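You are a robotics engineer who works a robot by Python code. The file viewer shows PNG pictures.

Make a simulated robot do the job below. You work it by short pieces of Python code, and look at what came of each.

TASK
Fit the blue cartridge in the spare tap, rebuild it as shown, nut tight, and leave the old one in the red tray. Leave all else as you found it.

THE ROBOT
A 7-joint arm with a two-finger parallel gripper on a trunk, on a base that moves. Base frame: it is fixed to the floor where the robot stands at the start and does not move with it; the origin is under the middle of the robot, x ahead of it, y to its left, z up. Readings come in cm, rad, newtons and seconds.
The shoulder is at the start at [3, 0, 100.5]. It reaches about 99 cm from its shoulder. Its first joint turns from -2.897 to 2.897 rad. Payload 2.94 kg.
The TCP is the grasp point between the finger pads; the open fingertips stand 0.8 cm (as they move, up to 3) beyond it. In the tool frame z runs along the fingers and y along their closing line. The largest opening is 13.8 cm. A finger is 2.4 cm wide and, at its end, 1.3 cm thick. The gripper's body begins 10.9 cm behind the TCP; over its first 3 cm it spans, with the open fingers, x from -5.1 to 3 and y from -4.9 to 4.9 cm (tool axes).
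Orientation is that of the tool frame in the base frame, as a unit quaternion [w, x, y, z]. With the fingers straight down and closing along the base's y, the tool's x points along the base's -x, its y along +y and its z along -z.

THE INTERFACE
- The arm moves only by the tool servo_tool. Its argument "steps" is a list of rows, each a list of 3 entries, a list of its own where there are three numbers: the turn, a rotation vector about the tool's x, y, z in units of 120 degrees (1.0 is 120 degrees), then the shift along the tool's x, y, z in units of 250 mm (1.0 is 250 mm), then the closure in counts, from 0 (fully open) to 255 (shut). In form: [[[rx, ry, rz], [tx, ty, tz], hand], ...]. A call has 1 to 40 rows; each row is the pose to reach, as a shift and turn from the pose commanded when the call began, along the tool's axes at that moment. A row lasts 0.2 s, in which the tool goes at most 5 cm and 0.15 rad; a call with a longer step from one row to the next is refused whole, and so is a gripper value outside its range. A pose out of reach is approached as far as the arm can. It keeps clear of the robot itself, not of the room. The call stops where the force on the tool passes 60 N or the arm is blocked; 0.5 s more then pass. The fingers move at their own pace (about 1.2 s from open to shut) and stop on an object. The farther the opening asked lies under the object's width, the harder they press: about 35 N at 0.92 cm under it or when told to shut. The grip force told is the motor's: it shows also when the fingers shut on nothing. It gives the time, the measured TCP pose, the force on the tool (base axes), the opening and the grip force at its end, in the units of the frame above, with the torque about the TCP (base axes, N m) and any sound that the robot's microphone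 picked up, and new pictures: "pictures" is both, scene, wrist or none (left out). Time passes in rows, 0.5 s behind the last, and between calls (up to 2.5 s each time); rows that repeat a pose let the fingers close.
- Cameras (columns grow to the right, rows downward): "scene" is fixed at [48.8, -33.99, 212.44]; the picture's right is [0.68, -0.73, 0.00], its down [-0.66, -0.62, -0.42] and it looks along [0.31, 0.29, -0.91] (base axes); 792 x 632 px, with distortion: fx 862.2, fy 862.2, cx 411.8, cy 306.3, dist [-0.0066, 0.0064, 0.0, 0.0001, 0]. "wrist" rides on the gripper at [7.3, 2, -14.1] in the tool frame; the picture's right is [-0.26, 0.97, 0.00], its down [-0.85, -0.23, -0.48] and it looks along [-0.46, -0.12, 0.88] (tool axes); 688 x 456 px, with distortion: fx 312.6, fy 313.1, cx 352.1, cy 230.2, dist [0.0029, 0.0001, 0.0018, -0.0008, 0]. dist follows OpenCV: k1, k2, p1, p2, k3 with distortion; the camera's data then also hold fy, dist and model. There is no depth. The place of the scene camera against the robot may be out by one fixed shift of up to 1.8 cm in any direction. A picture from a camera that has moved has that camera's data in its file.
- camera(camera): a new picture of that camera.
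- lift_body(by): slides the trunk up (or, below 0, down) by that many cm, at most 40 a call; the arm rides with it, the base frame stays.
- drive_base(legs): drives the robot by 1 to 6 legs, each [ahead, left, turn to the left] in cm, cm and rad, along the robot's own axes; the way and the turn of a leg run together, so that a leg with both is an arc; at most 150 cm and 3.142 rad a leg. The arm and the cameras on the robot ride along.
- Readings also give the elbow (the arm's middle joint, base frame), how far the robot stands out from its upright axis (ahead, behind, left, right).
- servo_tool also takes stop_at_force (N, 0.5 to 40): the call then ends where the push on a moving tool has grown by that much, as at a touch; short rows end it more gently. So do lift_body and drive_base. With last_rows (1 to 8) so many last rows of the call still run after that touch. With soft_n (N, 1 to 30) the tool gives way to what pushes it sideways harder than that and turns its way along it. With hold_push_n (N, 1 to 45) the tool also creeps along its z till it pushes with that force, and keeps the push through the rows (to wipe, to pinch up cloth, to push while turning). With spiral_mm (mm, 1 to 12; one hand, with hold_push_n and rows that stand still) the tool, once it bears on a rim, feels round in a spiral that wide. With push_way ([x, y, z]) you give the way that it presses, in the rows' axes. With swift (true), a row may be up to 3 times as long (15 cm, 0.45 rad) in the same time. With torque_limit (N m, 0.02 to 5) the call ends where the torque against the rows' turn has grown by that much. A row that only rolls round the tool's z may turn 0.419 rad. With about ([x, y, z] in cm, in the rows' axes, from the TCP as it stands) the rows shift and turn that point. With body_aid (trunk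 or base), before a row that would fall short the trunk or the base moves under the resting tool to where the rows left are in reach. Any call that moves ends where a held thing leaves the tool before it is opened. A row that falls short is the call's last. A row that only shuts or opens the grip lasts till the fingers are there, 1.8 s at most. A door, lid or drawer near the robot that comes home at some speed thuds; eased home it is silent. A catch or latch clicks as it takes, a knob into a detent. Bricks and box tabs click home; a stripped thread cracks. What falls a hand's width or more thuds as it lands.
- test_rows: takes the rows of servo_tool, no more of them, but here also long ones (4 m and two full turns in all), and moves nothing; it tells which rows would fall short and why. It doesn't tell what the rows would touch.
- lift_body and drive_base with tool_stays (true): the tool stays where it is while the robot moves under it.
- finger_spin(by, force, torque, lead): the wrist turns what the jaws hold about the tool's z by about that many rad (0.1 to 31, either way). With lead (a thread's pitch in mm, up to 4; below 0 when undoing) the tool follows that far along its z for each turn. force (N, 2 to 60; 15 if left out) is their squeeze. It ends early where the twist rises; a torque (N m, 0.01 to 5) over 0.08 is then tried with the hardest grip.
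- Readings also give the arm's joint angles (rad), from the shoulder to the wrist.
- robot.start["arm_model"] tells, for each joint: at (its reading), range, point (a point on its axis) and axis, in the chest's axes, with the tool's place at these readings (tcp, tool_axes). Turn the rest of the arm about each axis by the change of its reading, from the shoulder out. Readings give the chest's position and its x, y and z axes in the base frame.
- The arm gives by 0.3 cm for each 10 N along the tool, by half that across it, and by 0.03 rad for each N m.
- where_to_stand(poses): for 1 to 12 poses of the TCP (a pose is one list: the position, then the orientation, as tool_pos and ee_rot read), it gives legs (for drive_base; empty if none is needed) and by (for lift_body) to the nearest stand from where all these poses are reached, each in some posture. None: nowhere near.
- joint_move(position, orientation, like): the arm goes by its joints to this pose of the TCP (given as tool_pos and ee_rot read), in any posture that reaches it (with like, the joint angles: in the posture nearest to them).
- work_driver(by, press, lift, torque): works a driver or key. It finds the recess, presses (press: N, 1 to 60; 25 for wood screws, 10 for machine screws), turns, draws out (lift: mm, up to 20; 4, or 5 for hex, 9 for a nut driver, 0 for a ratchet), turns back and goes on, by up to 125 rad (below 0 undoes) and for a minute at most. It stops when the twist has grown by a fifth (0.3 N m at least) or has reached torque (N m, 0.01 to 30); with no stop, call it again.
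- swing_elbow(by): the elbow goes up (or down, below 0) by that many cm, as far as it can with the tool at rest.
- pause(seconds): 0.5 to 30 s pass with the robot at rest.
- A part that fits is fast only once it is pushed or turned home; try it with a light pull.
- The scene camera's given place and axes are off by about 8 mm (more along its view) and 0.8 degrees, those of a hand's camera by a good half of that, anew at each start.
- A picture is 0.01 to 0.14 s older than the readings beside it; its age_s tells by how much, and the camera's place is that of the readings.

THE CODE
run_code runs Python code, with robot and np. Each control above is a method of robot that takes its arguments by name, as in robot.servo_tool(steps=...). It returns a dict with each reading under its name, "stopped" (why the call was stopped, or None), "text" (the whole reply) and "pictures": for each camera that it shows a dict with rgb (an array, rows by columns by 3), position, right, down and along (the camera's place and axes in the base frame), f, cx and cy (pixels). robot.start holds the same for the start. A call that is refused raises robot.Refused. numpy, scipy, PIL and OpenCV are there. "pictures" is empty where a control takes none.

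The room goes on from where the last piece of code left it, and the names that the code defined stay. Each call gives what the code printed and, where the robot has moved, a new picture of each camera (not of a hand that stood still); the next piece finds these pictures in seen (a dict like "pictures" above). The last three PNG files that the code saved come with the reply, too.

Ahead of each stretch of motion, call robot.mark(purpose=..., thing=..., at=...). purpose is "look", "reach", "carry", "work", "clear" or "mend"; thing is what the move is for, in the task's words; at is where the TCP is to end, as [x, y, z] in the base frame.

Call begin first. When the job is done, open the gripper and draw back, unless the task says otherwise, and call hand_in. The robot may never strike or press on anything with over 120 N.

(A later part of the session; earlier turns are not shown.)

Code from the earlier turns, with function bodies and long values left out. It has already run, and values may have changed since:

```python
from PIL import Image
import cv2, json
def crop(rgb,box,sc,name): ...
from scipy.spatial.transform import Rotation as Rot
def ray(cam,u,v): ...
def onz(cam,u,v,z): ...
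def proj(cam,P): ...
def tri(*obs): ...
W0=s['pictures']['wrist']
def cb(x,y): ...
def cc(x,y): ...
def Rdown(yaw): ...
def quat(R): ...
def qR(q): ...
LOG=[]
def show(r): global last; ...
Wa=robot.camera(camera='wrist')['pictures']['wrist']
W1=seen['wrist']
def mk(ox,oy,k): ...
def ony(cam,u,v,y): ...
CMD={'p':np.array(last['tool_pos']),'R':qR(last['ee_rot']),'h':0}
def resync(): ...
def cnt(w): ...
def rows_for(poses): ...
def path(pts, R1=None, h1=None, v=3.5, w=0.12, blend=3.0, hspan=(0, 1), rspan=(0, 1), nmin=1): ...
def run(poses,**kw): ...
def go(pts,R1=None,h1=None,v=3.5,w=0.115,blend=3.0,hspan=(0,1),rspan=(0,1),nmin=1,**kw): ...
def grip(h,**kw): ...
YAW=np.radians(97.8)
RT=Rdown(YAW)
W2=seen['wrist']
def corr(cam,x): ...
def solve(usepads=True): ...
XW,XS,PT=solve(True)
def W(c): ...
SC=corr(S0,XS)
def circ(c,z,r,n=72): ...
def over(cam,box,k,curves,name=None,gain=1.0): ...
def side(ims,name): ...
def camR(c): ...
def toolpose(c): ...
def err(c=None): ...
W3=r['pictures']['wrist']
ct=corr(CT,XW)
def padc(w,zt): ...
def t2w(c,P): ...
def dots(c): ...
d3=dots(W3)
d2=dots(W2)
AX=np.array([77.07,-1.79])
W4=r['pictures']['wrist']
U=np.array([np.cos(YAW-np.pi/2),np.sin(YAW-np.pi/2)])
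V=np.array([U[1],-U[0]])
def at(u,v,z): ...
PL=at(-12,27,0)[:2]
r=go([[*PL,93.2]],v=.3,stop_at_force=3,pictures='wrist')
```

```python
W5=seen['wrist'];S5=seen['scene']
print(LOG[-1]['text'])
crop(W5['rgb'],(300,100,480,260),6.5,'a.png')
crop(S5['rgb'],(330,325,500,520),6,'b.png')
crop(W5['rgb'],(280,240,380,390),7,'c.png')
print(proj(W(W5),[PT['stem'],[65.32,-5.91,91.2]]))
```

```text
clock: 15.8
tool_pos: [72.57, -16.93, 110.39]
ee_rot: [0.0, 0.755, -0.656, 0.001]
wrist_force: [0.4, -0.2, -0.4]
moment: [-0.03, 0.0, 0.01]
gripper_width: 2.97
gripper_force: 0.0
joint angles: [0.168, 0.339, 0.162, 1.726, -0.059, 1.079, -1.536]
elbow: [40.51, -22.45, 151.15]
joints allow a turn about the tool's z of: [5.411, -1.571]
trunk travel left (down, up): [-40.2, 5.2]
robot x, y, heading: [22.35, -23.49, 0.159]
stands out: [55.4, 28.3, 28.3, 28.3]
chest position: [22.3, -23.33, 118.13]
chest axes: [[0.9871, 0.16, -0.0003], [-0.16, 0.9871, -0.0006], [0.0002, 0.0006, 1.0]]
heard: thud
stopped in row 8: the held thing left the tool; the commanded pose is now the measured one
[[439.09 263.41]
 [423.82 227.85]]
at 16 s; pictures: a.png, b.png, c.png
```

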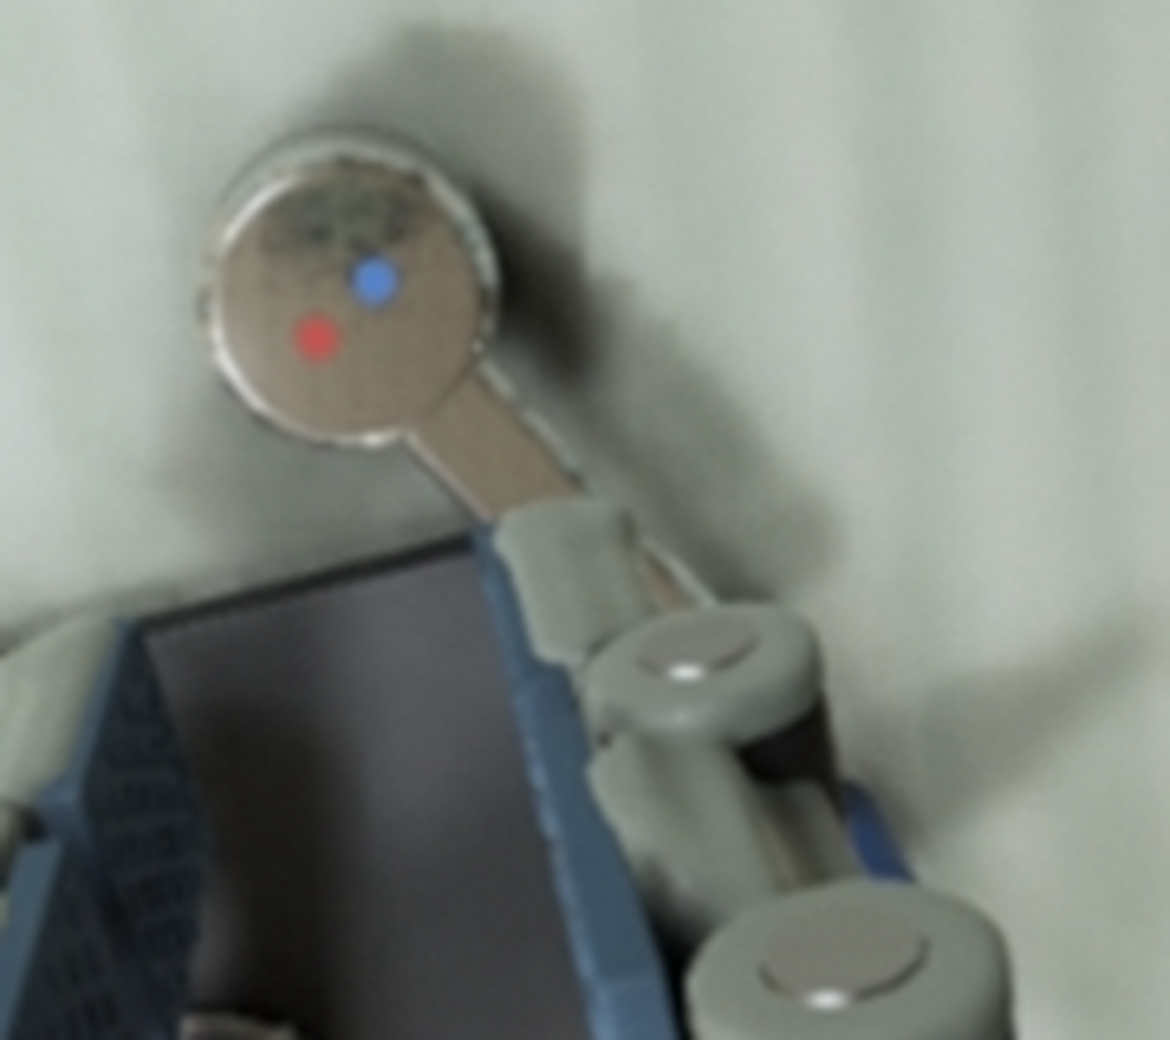

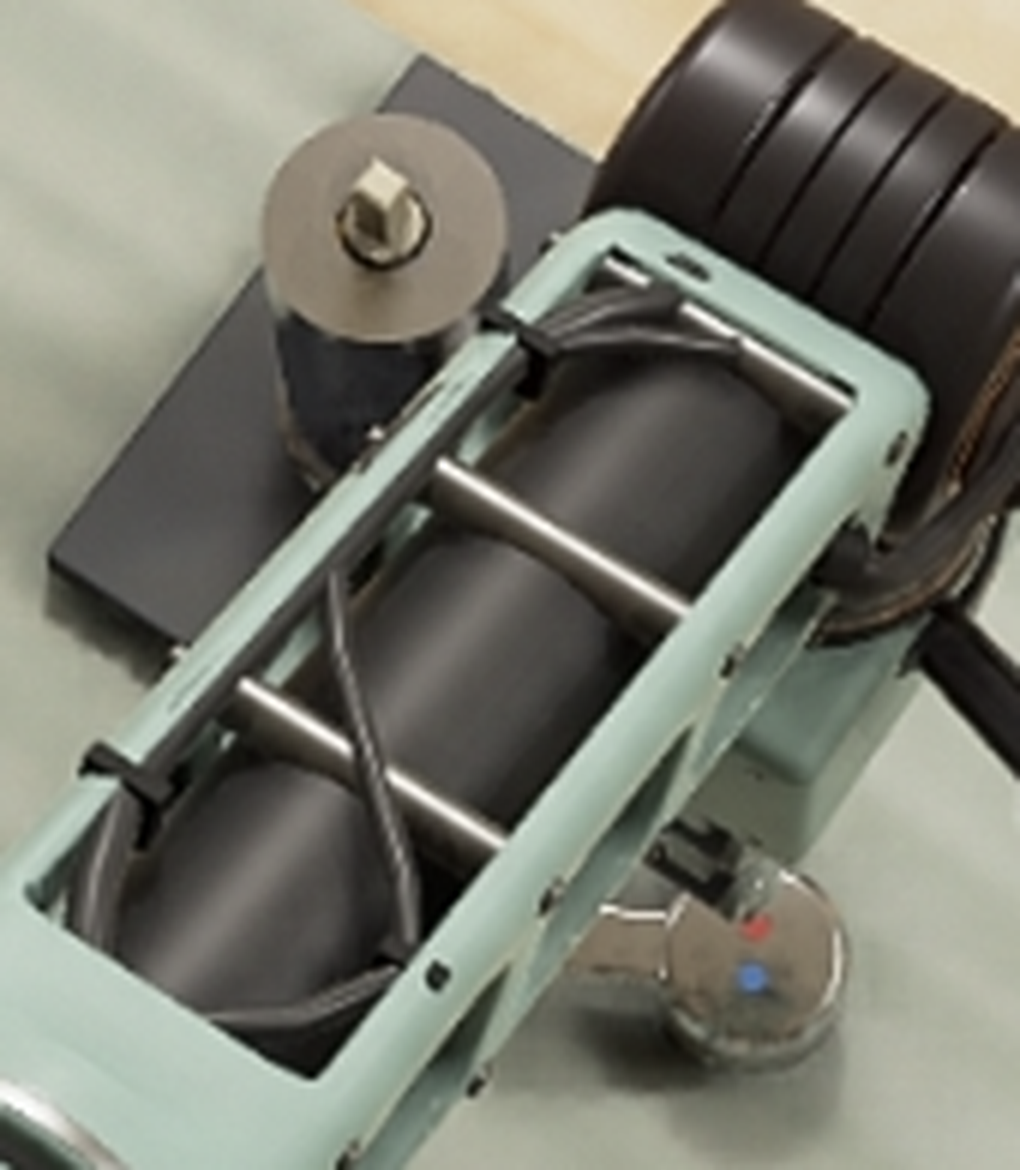

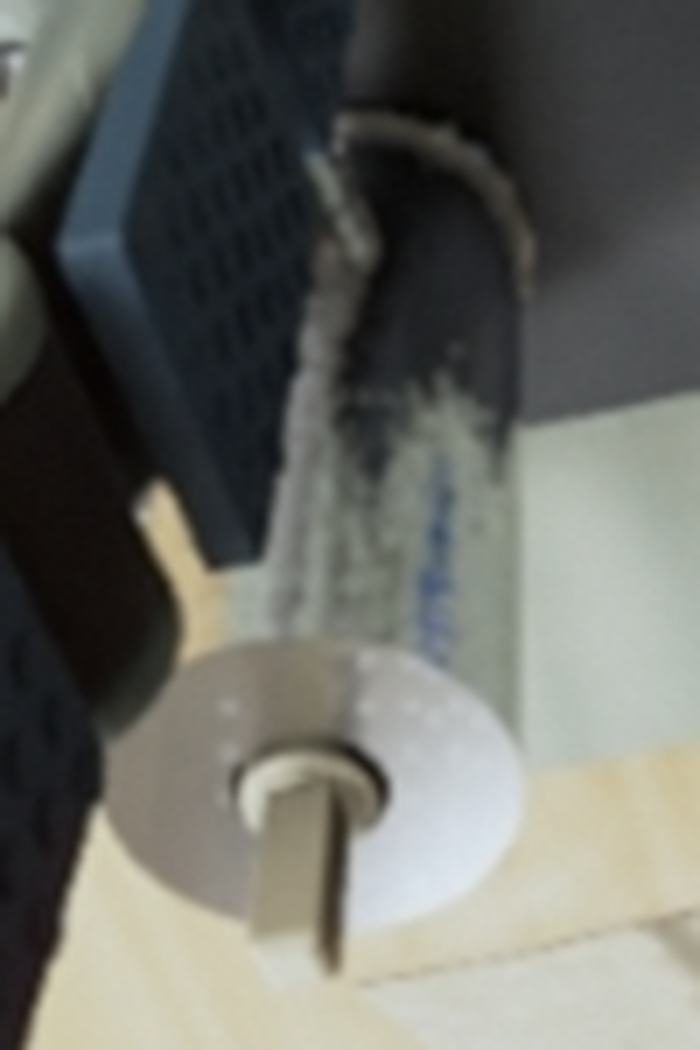

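```python
c5=mk(280,240,7);s5=mk(330,325,6);c5a=mk(300,100,6.5)
print('stem top',*tri((W(W5),*c5(295,960)),(SC,*s5(382,182))))
print('cover centre',*tri((W(W5),*c5(313,787)),(SC,*s5(385,227))))
print('lever red',*tri((W(W5),*c5a(318,339)),(SC,*s5(757,929))),'blue',*tri((W(W5),*c5a(375,281)),(SC,*s5(752,977))))
AX=np.array([77.03,-1.55])
def go(pts,R1=None,h1=None,v=3.5,w=0.115,blend=3.0,hspan=(0,1),rspan=(0,1),nmin=1,**kw):
    r=run(path(pts,R1,h1,v,w,blend,hspan,rspan,nmin),**kw)
    if r['stopped'] and 'stop_at_force' not in kw: raise RuntimeError(r['stopped'])
    return r
robot.mark(purpose='reach',thing='tap cover',at=[*AX,104.8])
r=go([at(-2,6,113),at(0,0,112.5),at(0,0,104.8)],RT,cnt(7.0),v=3,hspan=(0,.5),pictures='wrist')
W6=r['pictures']['wrist']
def tv(c):
    d=dict(ct);d['rgb']=c['rgb'];return d
over(tv(W6),(240,120,480,320),5,[circ([0,0],0,2.7),circ([0,0],-2.7,.6),padc(r['gripper_width']+.3,2.35)],'a.png')
```

```text
stem top [ 77.13  -1.72 107.13] [0.03 0.03]
cover centre [ 77.08  -1.76 104.65] [0. 0.]
lever red [ 72.95 -16.89  94.  ] [0.06 0.06] blue [ 72.03 -17.56  93.85] [0.01 0.01]
{'stopped': None, 'tool_pos': [77.02, -1.63, 104.91], 'ee_rot': [0.0, 0.754, -0.657, -0.001], 'wrist_force': [0.7, -0.7, 1.1], 'moment': [0.0, -0.02, 0.03], 'gripper_width': 7.0, 'gripper_force': 0.0, 'joint angles': [-0.091, 0.623, 0.206, 1.449, -0.134, 1.082, -1.225]}
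    joints allow a turn about the tool's z of: [4.887, -2.269]
at 18 s; pictures: scene, wrist, a.png
```

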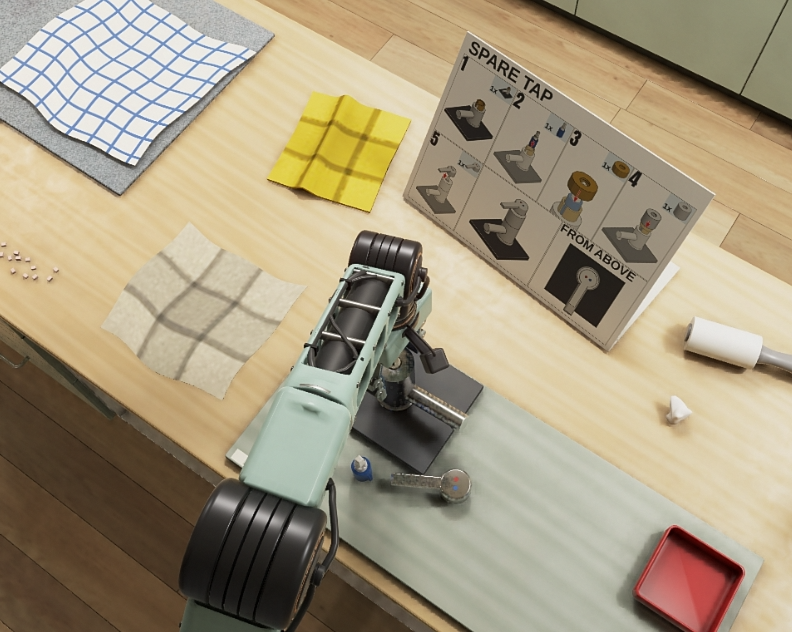

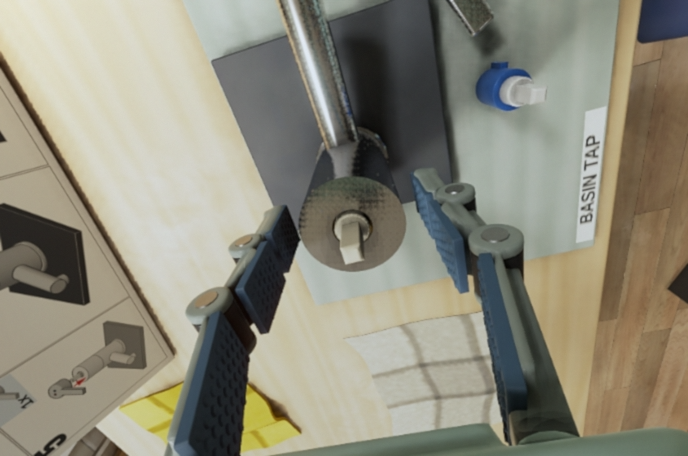

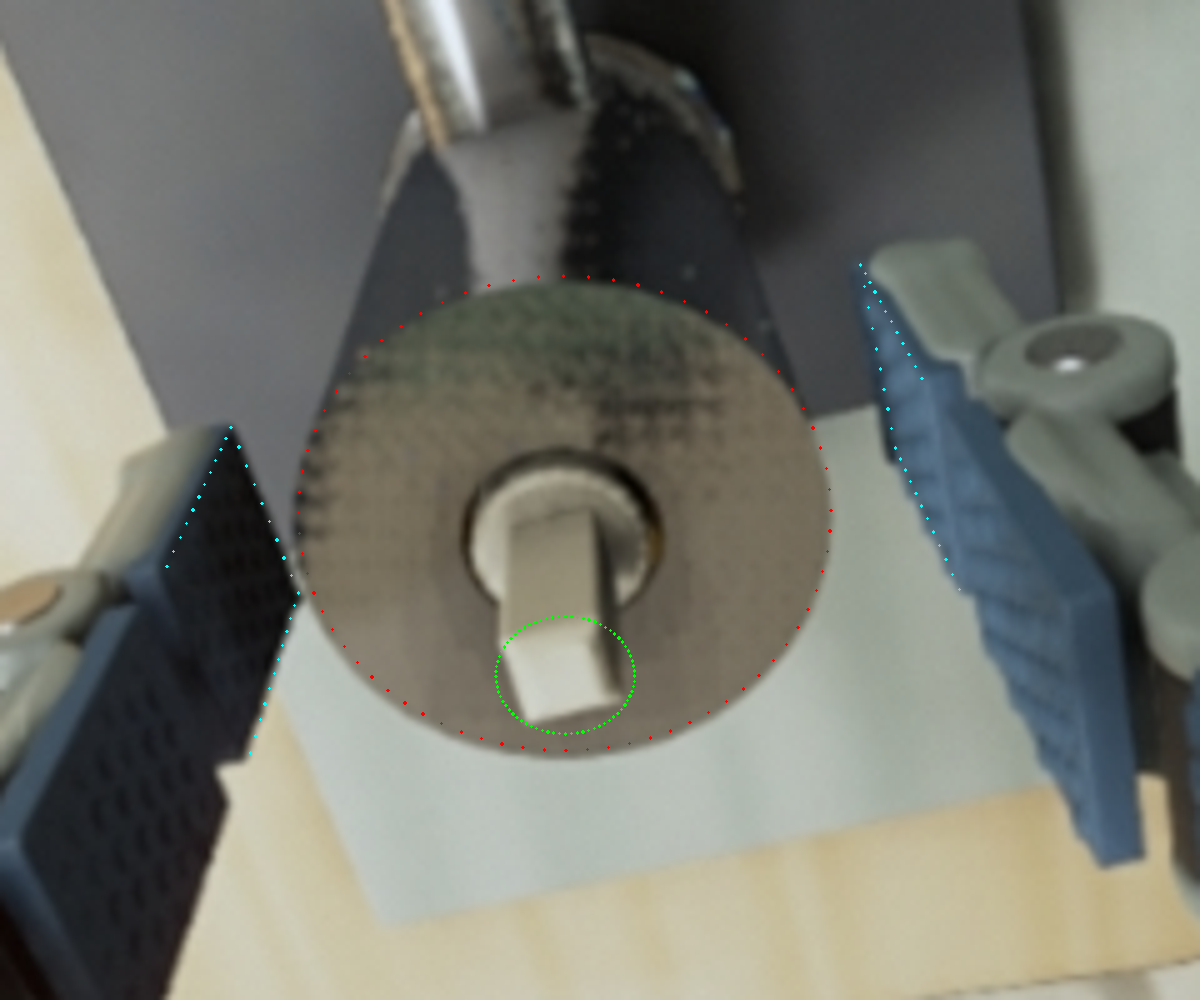

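```python
robot.mark(purpose='work',thing='tap cover',at=[*AX,114])
r=grip(255,pictures='wrist');W7=r['pictures']['wrist']
r=go([at(0,0,114)],v=.6,stop_at_force=30,pictures='both')
W8=r['pictures']['wrist']
side([over(tv(W7),(270,130,440,300),4,[circ([0,0],0,2.7)]),over(tv(W8),(270,130,440,300),4,[circ([0,0],0,2.7)])],'a.png')
crop(r['pictures']['scene']['rgb'],(350,290,460,420),8,'b.png')
```

```text
{'stopped': None, 'tool_pos': [77.05, -1.62, 104.9], 'ee_rot': [0.0, 0.754, -0.657, -0.001], 'wrist_force': [-1.1, 0.0, 0.2], 'moment': [-0.01, -0.03, -0.02], 'gripper_width': 5.47, 'gripper_force': 34.3, 'joint angles': [-0.093, 0.623, 0.206, 1.449, -0.134, 1.082, -1.225]}
    mean force: [-0.2, -0.08, 0.12] | joints allow a turn about the tool's z of: [4.887, -2.269]
{'stopped': None, 'tool_pos': [76.91, -1.74, 114.03], 'ee_rot': [0.0, 0.755, -0.656, -0.001], 'wrist_force': [-0.1, 0.5, -0.2], 'moment': [-0.01, 0.01, 0.0], 'gripper_width': 5.47, 'gripper_force': 34.5, 'joint angles': [-0.086, 0.545, 0.222, 1.307, -0.119, 1.3, -1.241]}
    joints allow a turn about the tool's z of: [4.887, -1.92] | heard: pop
at 24 s; pictures: scene, wrist, a.png, b.png
```

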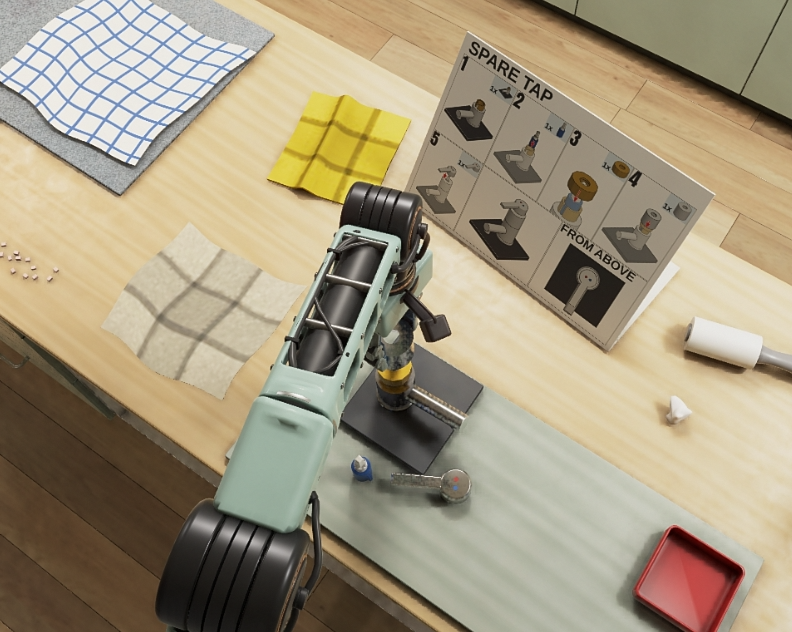

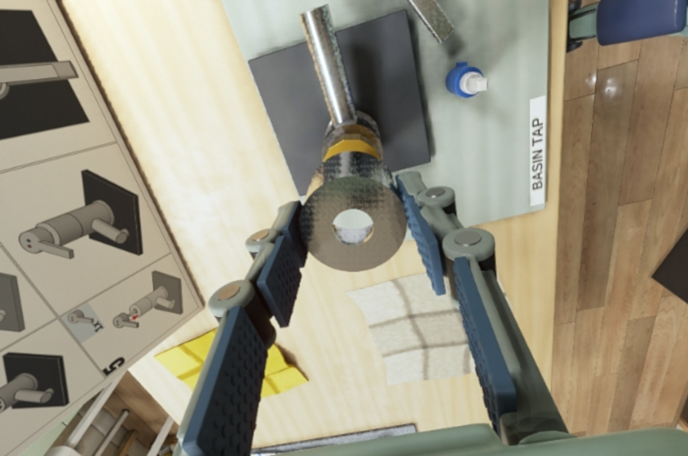

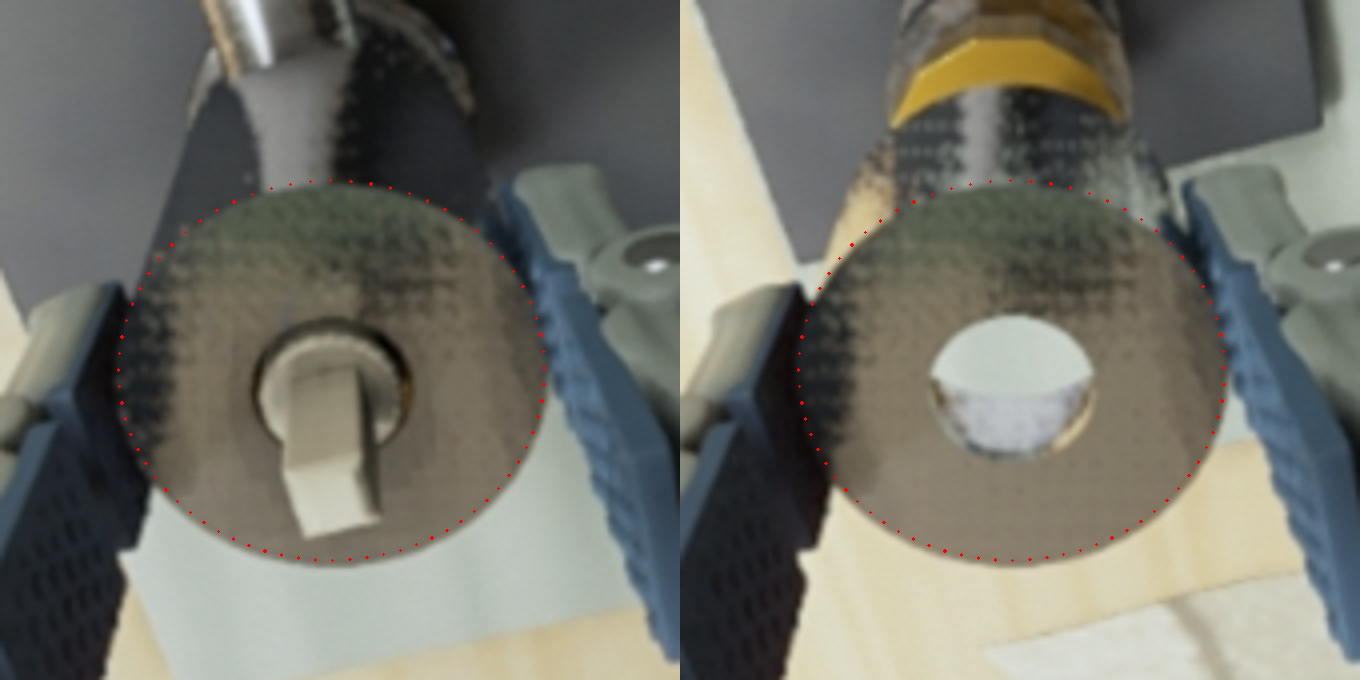

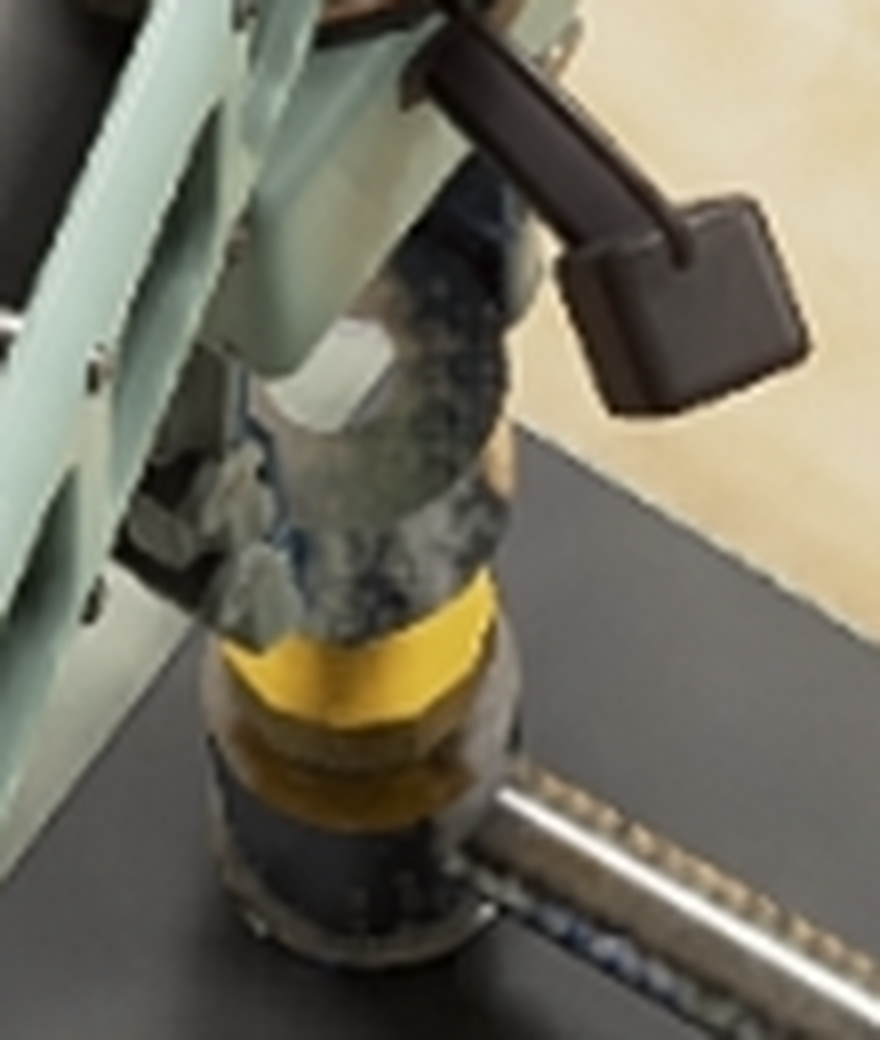

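```python
for z in (4,4.5,5,5.5): print(z,proj(ct,circ([-.1,0],z,2.7))[:,1].min())
PC=at(0,25,0)[:2]
robot.mark(purpose='carry',thing='tap cover',at=[*PC,95.8])
r=go([at(0,8,114),[*PC,104],[*PC,97.6]],v=2.5,blend=6,pictures='both')
W9=r['pictures']['wrist'];S9=r['pictures']['scene']
r=go([[*PC,94.8]],v=.25,stop_at_force=3,pictures='wrist')
over(tv(r['pictures']['wrist']),(270,130,440,300),4,[circ([0,0],0,2.7)],'a.png')
crop(S9['rgb'],(360,330,430,420),11,'b.png')
crop(W9['rgb'],(280,300,420,456),7,'c.png')
```

```text
4 154.47429387406987
4.5 152.2908969651299
5 150.208407357591
5.5 148.21998625246937
{'stopped': None, 'tool_pos': [80.39, -26.46, 97.5], 'ee_rot': [0.0, 0.754, -0.657, 0.001], 'wrist_force': [-0.1, -0.2, -0.1], 'moment': [0.01, -0.02, -0.05], 'gripper_width': 5.47, 'gripper_force': 34.6, 'joint angles': [0.321, 0.696, 0.145, 1.546, -0.115, 0.908, -1.688]}
    joints allow a turn about the tool's z of: [5.411, -1.92]
{'stopped': "stopped in row 8: the force on the tool changed by as much as was asked; the commanded pose now lies on the row's line, as far along as the tool got", 'tool_pos': [80.4, -26.42, 96.32], 'ee_rot': [0.0, 0.754, -0.657, -0.001], 'wrist_force': [-0.4, -0.7, -0.5], 'moment': [0.03, 0.0, -0.01], 'gripper_width': 5.47, 'gripper_force': 34.1, 'joint angles': [0.321, 0.716, 0.143, 1.552, -0.12, 0.883, -1.686]}
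    joints allow a turn about the tool's z of: [5.411, -1.92] | stopped in row 8: the force on the tool changed by as much as was asked; the commanded pose now lies on the row's line, as far along as the tool got
at 30 s; pictures: scene, wrist, a.png, b.png, c.png
```

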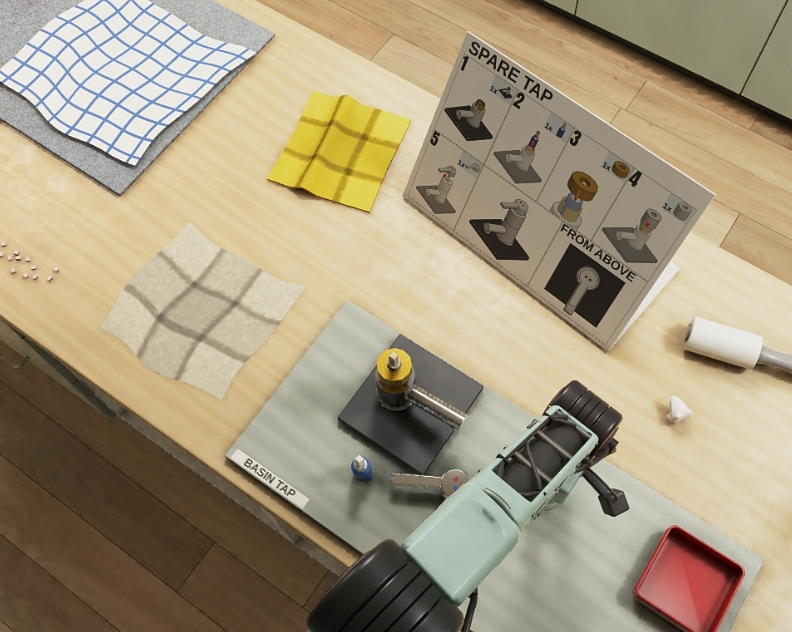

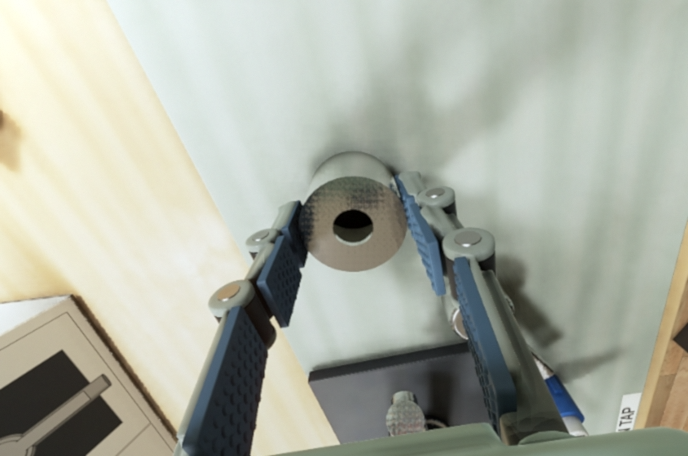

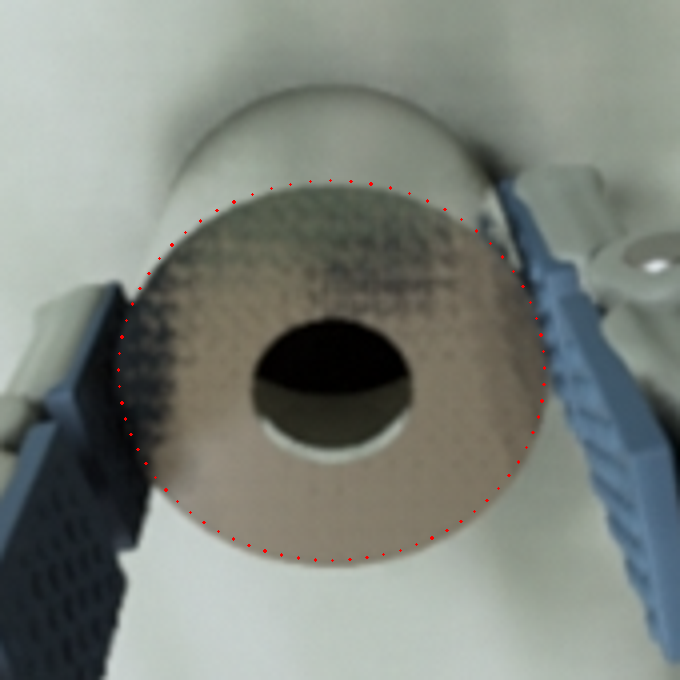

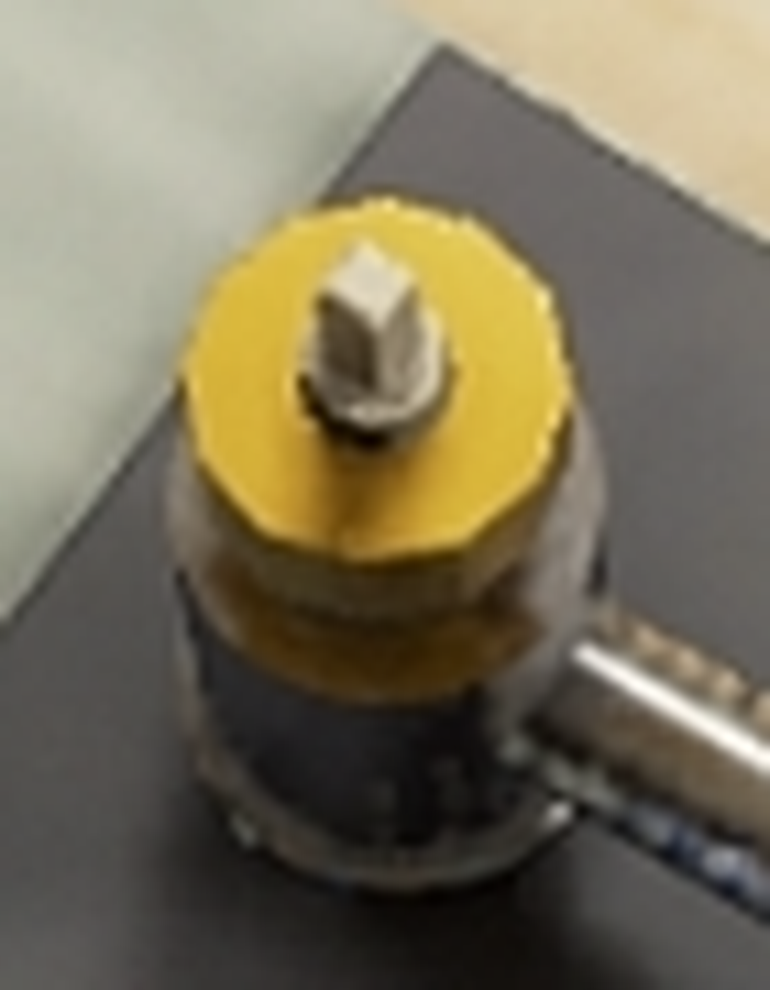

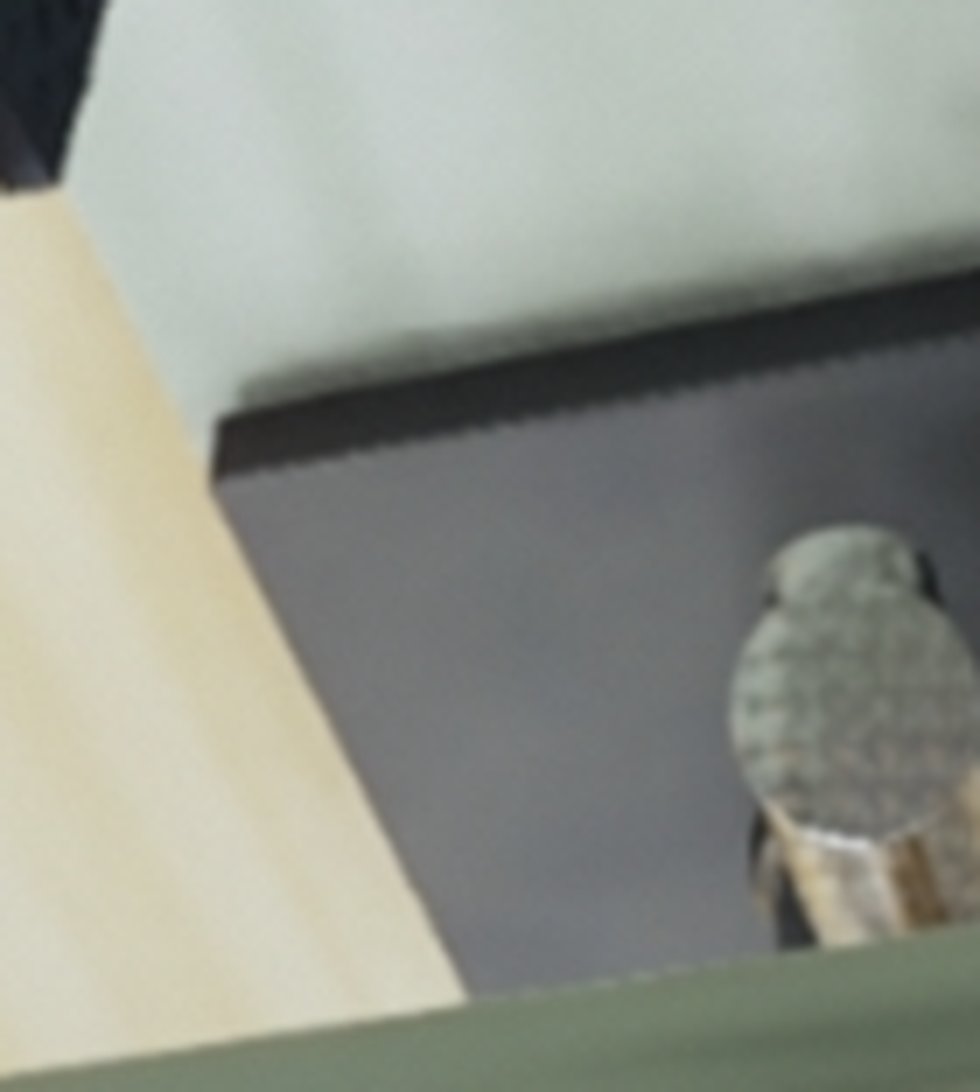

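```python
W10=seen['wrist']
def big(c,uv,h=12,k=16):
    u,v=int(round(uv[0])),int(round(uv[1]));im=Image.fromarray(c['rgb']).crop((u-h,v-h,u+h,v+h)).resize((2*h*k,2*h*k),Image.BICUBIC);return im,(u-h,v-h)
def corner(c,uv,w=4):
    g=cv2.cvtColor(c['rgb'],cv2.COLOR_RGB2GRAY).astype(np.float32)
    return cv2.cornerSubPix(g,np.array([[uv]],np.float32),(w,w),(-1,-1),(3,50,.001))[0,0].astype(float)
# label corners on the mat
for n,(a,b) in {'lab1':((W6,583,110),None),'lab2':((W6,576,243),None)}.items():
    P=onz(W(a[0]),*corner(a[0],a[1:]),91.3);obs=[]
    for c in (W0,Wa,W1,W2,W3,W5,W6,W8):
        uv=corner(c,proj(W(c),P)[0],3);obs.append((W(c),*uv))
    print(n,*tri(*obs))
s9=mk(360,330,11)
for z in (102,102.5,103,103.5): print(z,onz(SC,*s9(377,378),z),np.linalg.norm(onz(SC,*s9(186,375),z)-onz(SC,*s9(570,380),z)))
```

```text
lab1 [57.47 -3.02 91.49] [0.06 0.08 0.12 0.09 0.17 0.1  0.16 0.11]
lab2 [55.49 10.14 91.12] [0.07 0.09 0.17 0.17 0.11 0.01 0.25 0.09]
102 [ 77.63  -1.15 102.  ] 4.812075659243519
102.5 [ 77.5  -1.3 102.5] 4.790367402185604
103 [ 77.37  -1.44 103.  ] 4.768659145127671
103.5 [ 77.24  -1.59 103.5 ] 4.746950888069751
at 30 s; pictures: none, as the robot has not moved
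```

```python
CMD['p'][:2]=PC+np.array([0,-.05]);CMD['R']=RT
ZC=96.32
robot.mark(purpose='clear',thing='tap cover',at=[*PC,101])
r=grip(cnt(6.8),pictures='wrist');W11=r['pictures']['wrist']
robot.mark(purpose='reach',thing='nut',at=[*AX,107.5])
r=go([[*PC,105],at(0,8,112.5),at(0,0,112.5),at(0,0,107.5)],RT,cnt(6.4),v=3.5,blend=5,pictures='wrist')
W12=r['pictures']['wrist']
side([over(tv(W10),(270,130,440,300),4,[circ([0,0],0,2.7)]),over(tv(W11),(270,130,440,300),4,[circ([0,0],0,2.7)])],'a.png')
over(tv(W12),(280,110,430,260),7,[circ([0,0],3.4,2.37),circ([0,0],5.4,2.37),circ([0,0],7.5,2.7)],'b.png')
```

```text
{'stopped': None, 'tool_pos': [80.4, -26.42, 96.31], 'ee_rot': [0.0, 0.754, -0.657, -0.001], 'wrist_force': [0.0, -0.5, -0.4], 'moment': [-0.01, 0.0, -0.02], 'gripper_width': 6.89, 'gripper_force': 0.2, 'joint angles': [0.321, 0.716, 0.143, 1.552, -0.12, 0.883, -1.686]}
    mean force: [0.06, -0.3, -0.06] | joints allow a turn about the tool's z of: [5.411, -1.92]
{'stopped': None, 'tool_pos': [77.0, -1.7, 107.59], 'ee_rot': [-0.002, 0.754, -0.657, -0.001], 'wrist_force': [-0.2, -0.1, 0.8], 'moment': [0.02, -0.01, 0.0], 'gripper_width': 6.39, 'gripper_force': 0.1, 'joint angles': [-0.072, 0.597, 0.237, 1.415, -0.141, 1.145, -1.218]}
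    joints allow a turn about the tool's z of: [4.887, -2.269]
at 34 s; pictures: scene, wrist, a.png, b.png
```

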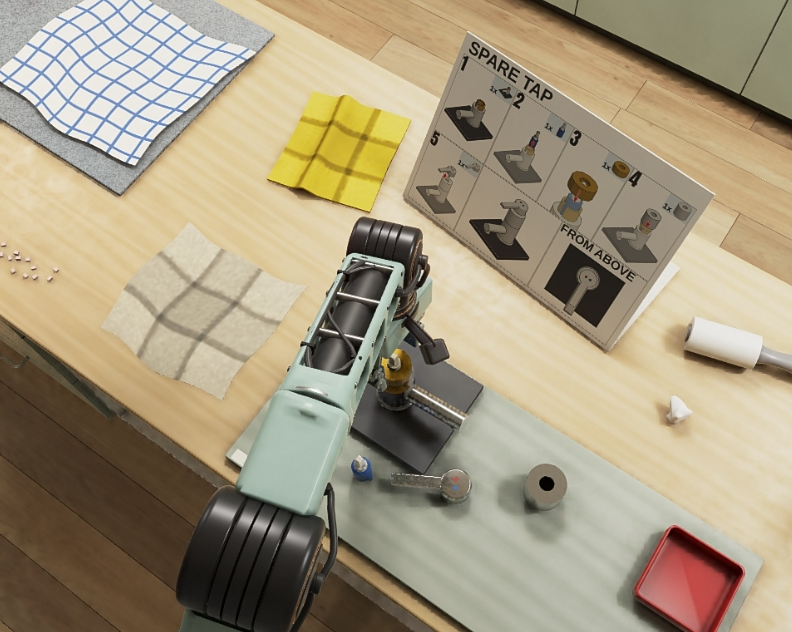

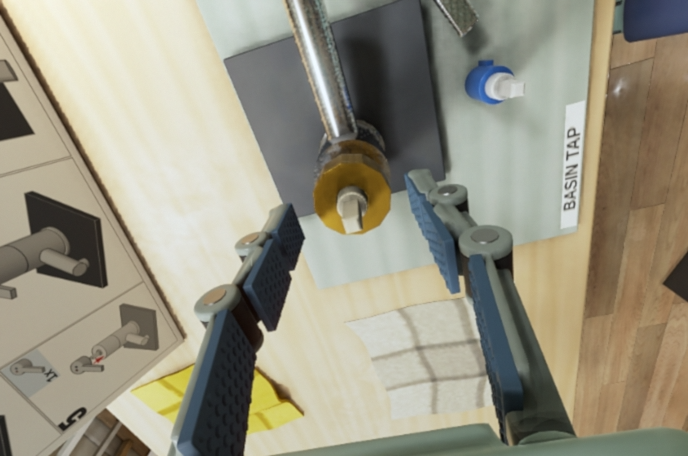

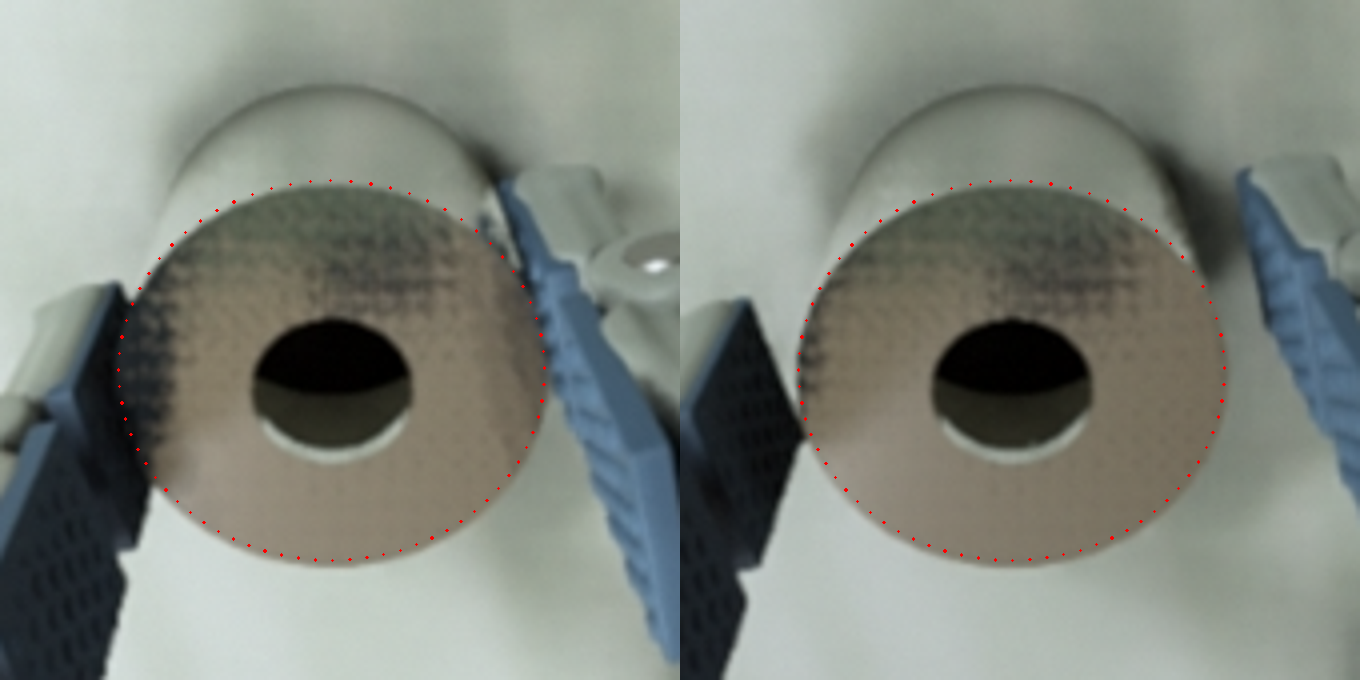

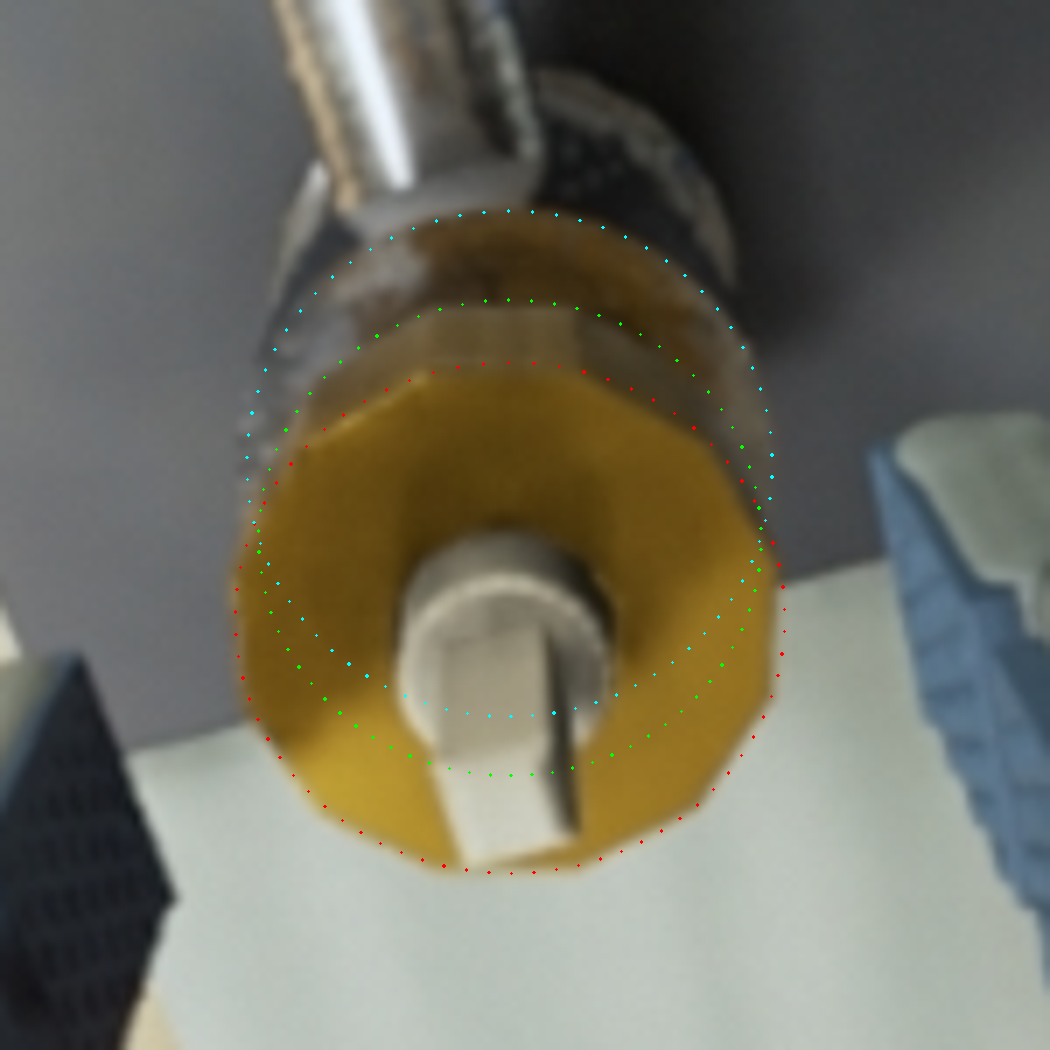

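```python
cn=mk(280,110,7)
vs=np.array([onz(ct,*cn(*p),3.42) for p in [(425,375),(575,370),(703,440),(775,565),(770,705),(700,808),(575,868),(440,872),(322,812),(245,712),(233,578),(298,452)]])
c0=vs.mean(0);a=np.degrees(np.arctan2(vs[:,1]-c0[1],vs[:,0]-c0[0]));print(c0,np.linalg.norm(vs-c0,axis=1),a%30)
av=np.mean((a+15)%30-15);print(av)
# vertex lies at av deg about tool z; a flat's normal at av+15
RN=RT@Rot.from_euler('z',np.radians(av+15)).as_matrix()
pn=CMD['p']+RT@np.array([c0[0],c0[1],0]);pn[2]=104.75;print(pn)
robot.mark(purpose='reach',thing='nut',at=pn.tolist())
r=go([pn],RN,cnt(5.8),v=1.5,pictures='wrist');W13=r['pictures']['wrist']
over(tv(W13),(270,130,440,300),6,[circ([0,0],.67,2.37),circ([0,0],2.67,2.37)],'b.png')
```

```text
[-0.04 -0.06  3.42] [2.4  2.42 2.41 2.39 2.42 2.42 2.36 2.39 2.37 2.4  2.39 2.39] [29.54 28.95 28.19 29.13  0.68 28.68 29.64 29.75 29.49 28.1  28.56 29.34]
-0.8272019383568013
[ 77.08  -1.51 104.75]
{'stopped': None, 'tool_pos': [77.13, -1.72, 104.87], 'ee_rot': [0.0, -0.666, 0.746, 0.001], 'wrist_force': [0.4, -0.1, 0.0], 'moment': [-0.01, 0.0, -0.01], 'gripper_width': 5.75, 'gripper_force': 0.1, 'joint angles': [-0.11, 0.625, 0.18, 1.445, -0.117, 1.082, -0.986]}
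    joints allow a turn about the tool's z of: [4.712, -2.618]
at 35 s; pictures: scene, wrist, b.png
```

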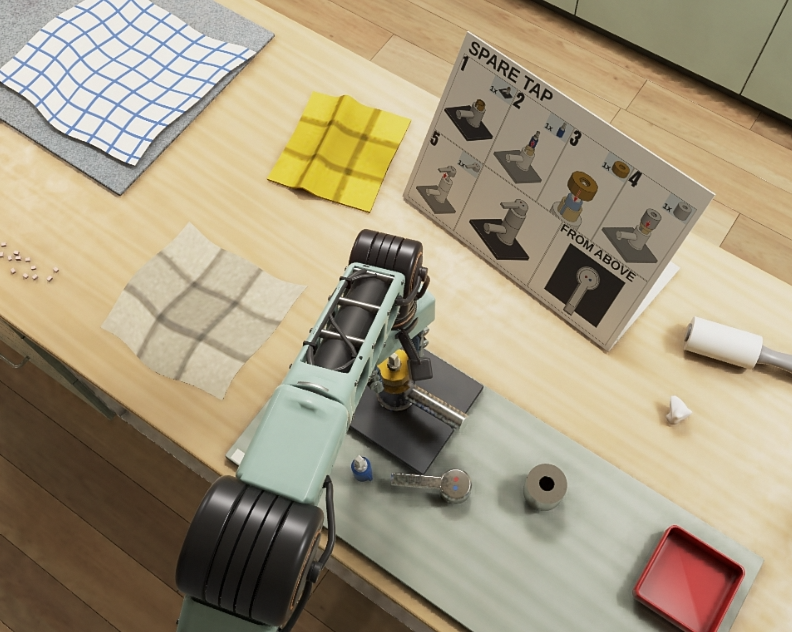

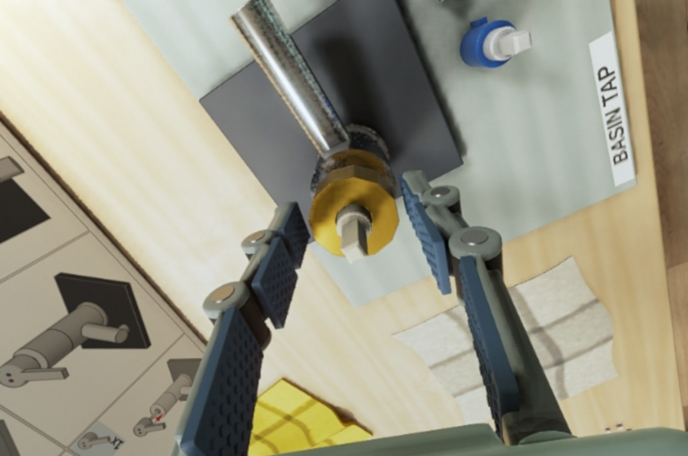

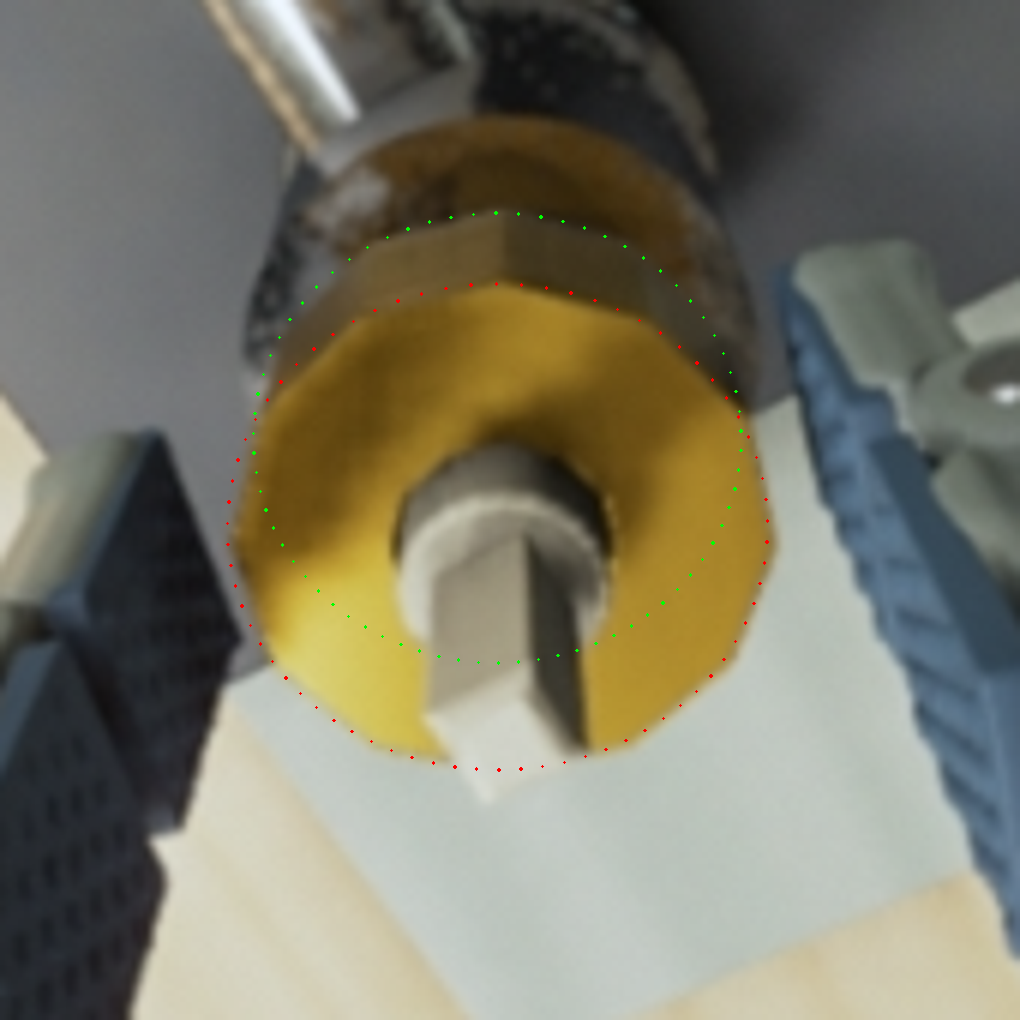

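```python
def Rz(a): return Rot.from_euler('z',a).as_matrix()
robot.mark(purpose='work',thing='nut',at=pn.tolist())
r=grip(255,pictures='none')
r=go([pn+[0,0,.01]],RN@Rz(-.35),w=.07,torque_limit=1.5,pictures='both');W14=r['pictures']['wrist']
over(tv(W14),(270,130,440,300),6,[circ([0,0],.67,2.37),circ([0,0],2.67,2.37)],'b.png')
crop(r['pictures']['scene']['rgb'],(320,320,500,500),5,'a.png')
```

```text
{'stopped': None, 'tool_pos': [77.03, -1.58, 104.79], 'ee_rot': [0.0, -0.666, 0.746, 0.001], 'wrist_force': [-0.4, -0.5, 1.4], 'moment': [-0.12, 0.24, -0.02], 'gripper_width': 4.62, 'gripper_force': 35.0, 'joint angles': [-0.11, 0.623, 0.182, 1.447, -0.115, 1.082, -0.986]}
    mean force: [-0.55, 0.12, 0.11] | joints allow a turn about the tool's z of: [4.712, -2.618]
{'stopped': None, 'tool_pos': [77.05, -1.57, 104.8], 'ee_rot': [0.001, 0.786, -0.618, -0.001], 'wrist_force': [0.5, 0.2, 2.2], 'moment': [-0.16, 0.17, -0.04], 'gripper_width': 4.62, 'gripper_force': 33.7, 'joint angles': [-0.058, 0.63, 0.258, 1.445, -0.168, 1.089, -1.3]}
    joints allow a turn about the tool's z of: [5.061, -2.269]
at 38 s; pictures: scene, wrist, b.png, a.png
```

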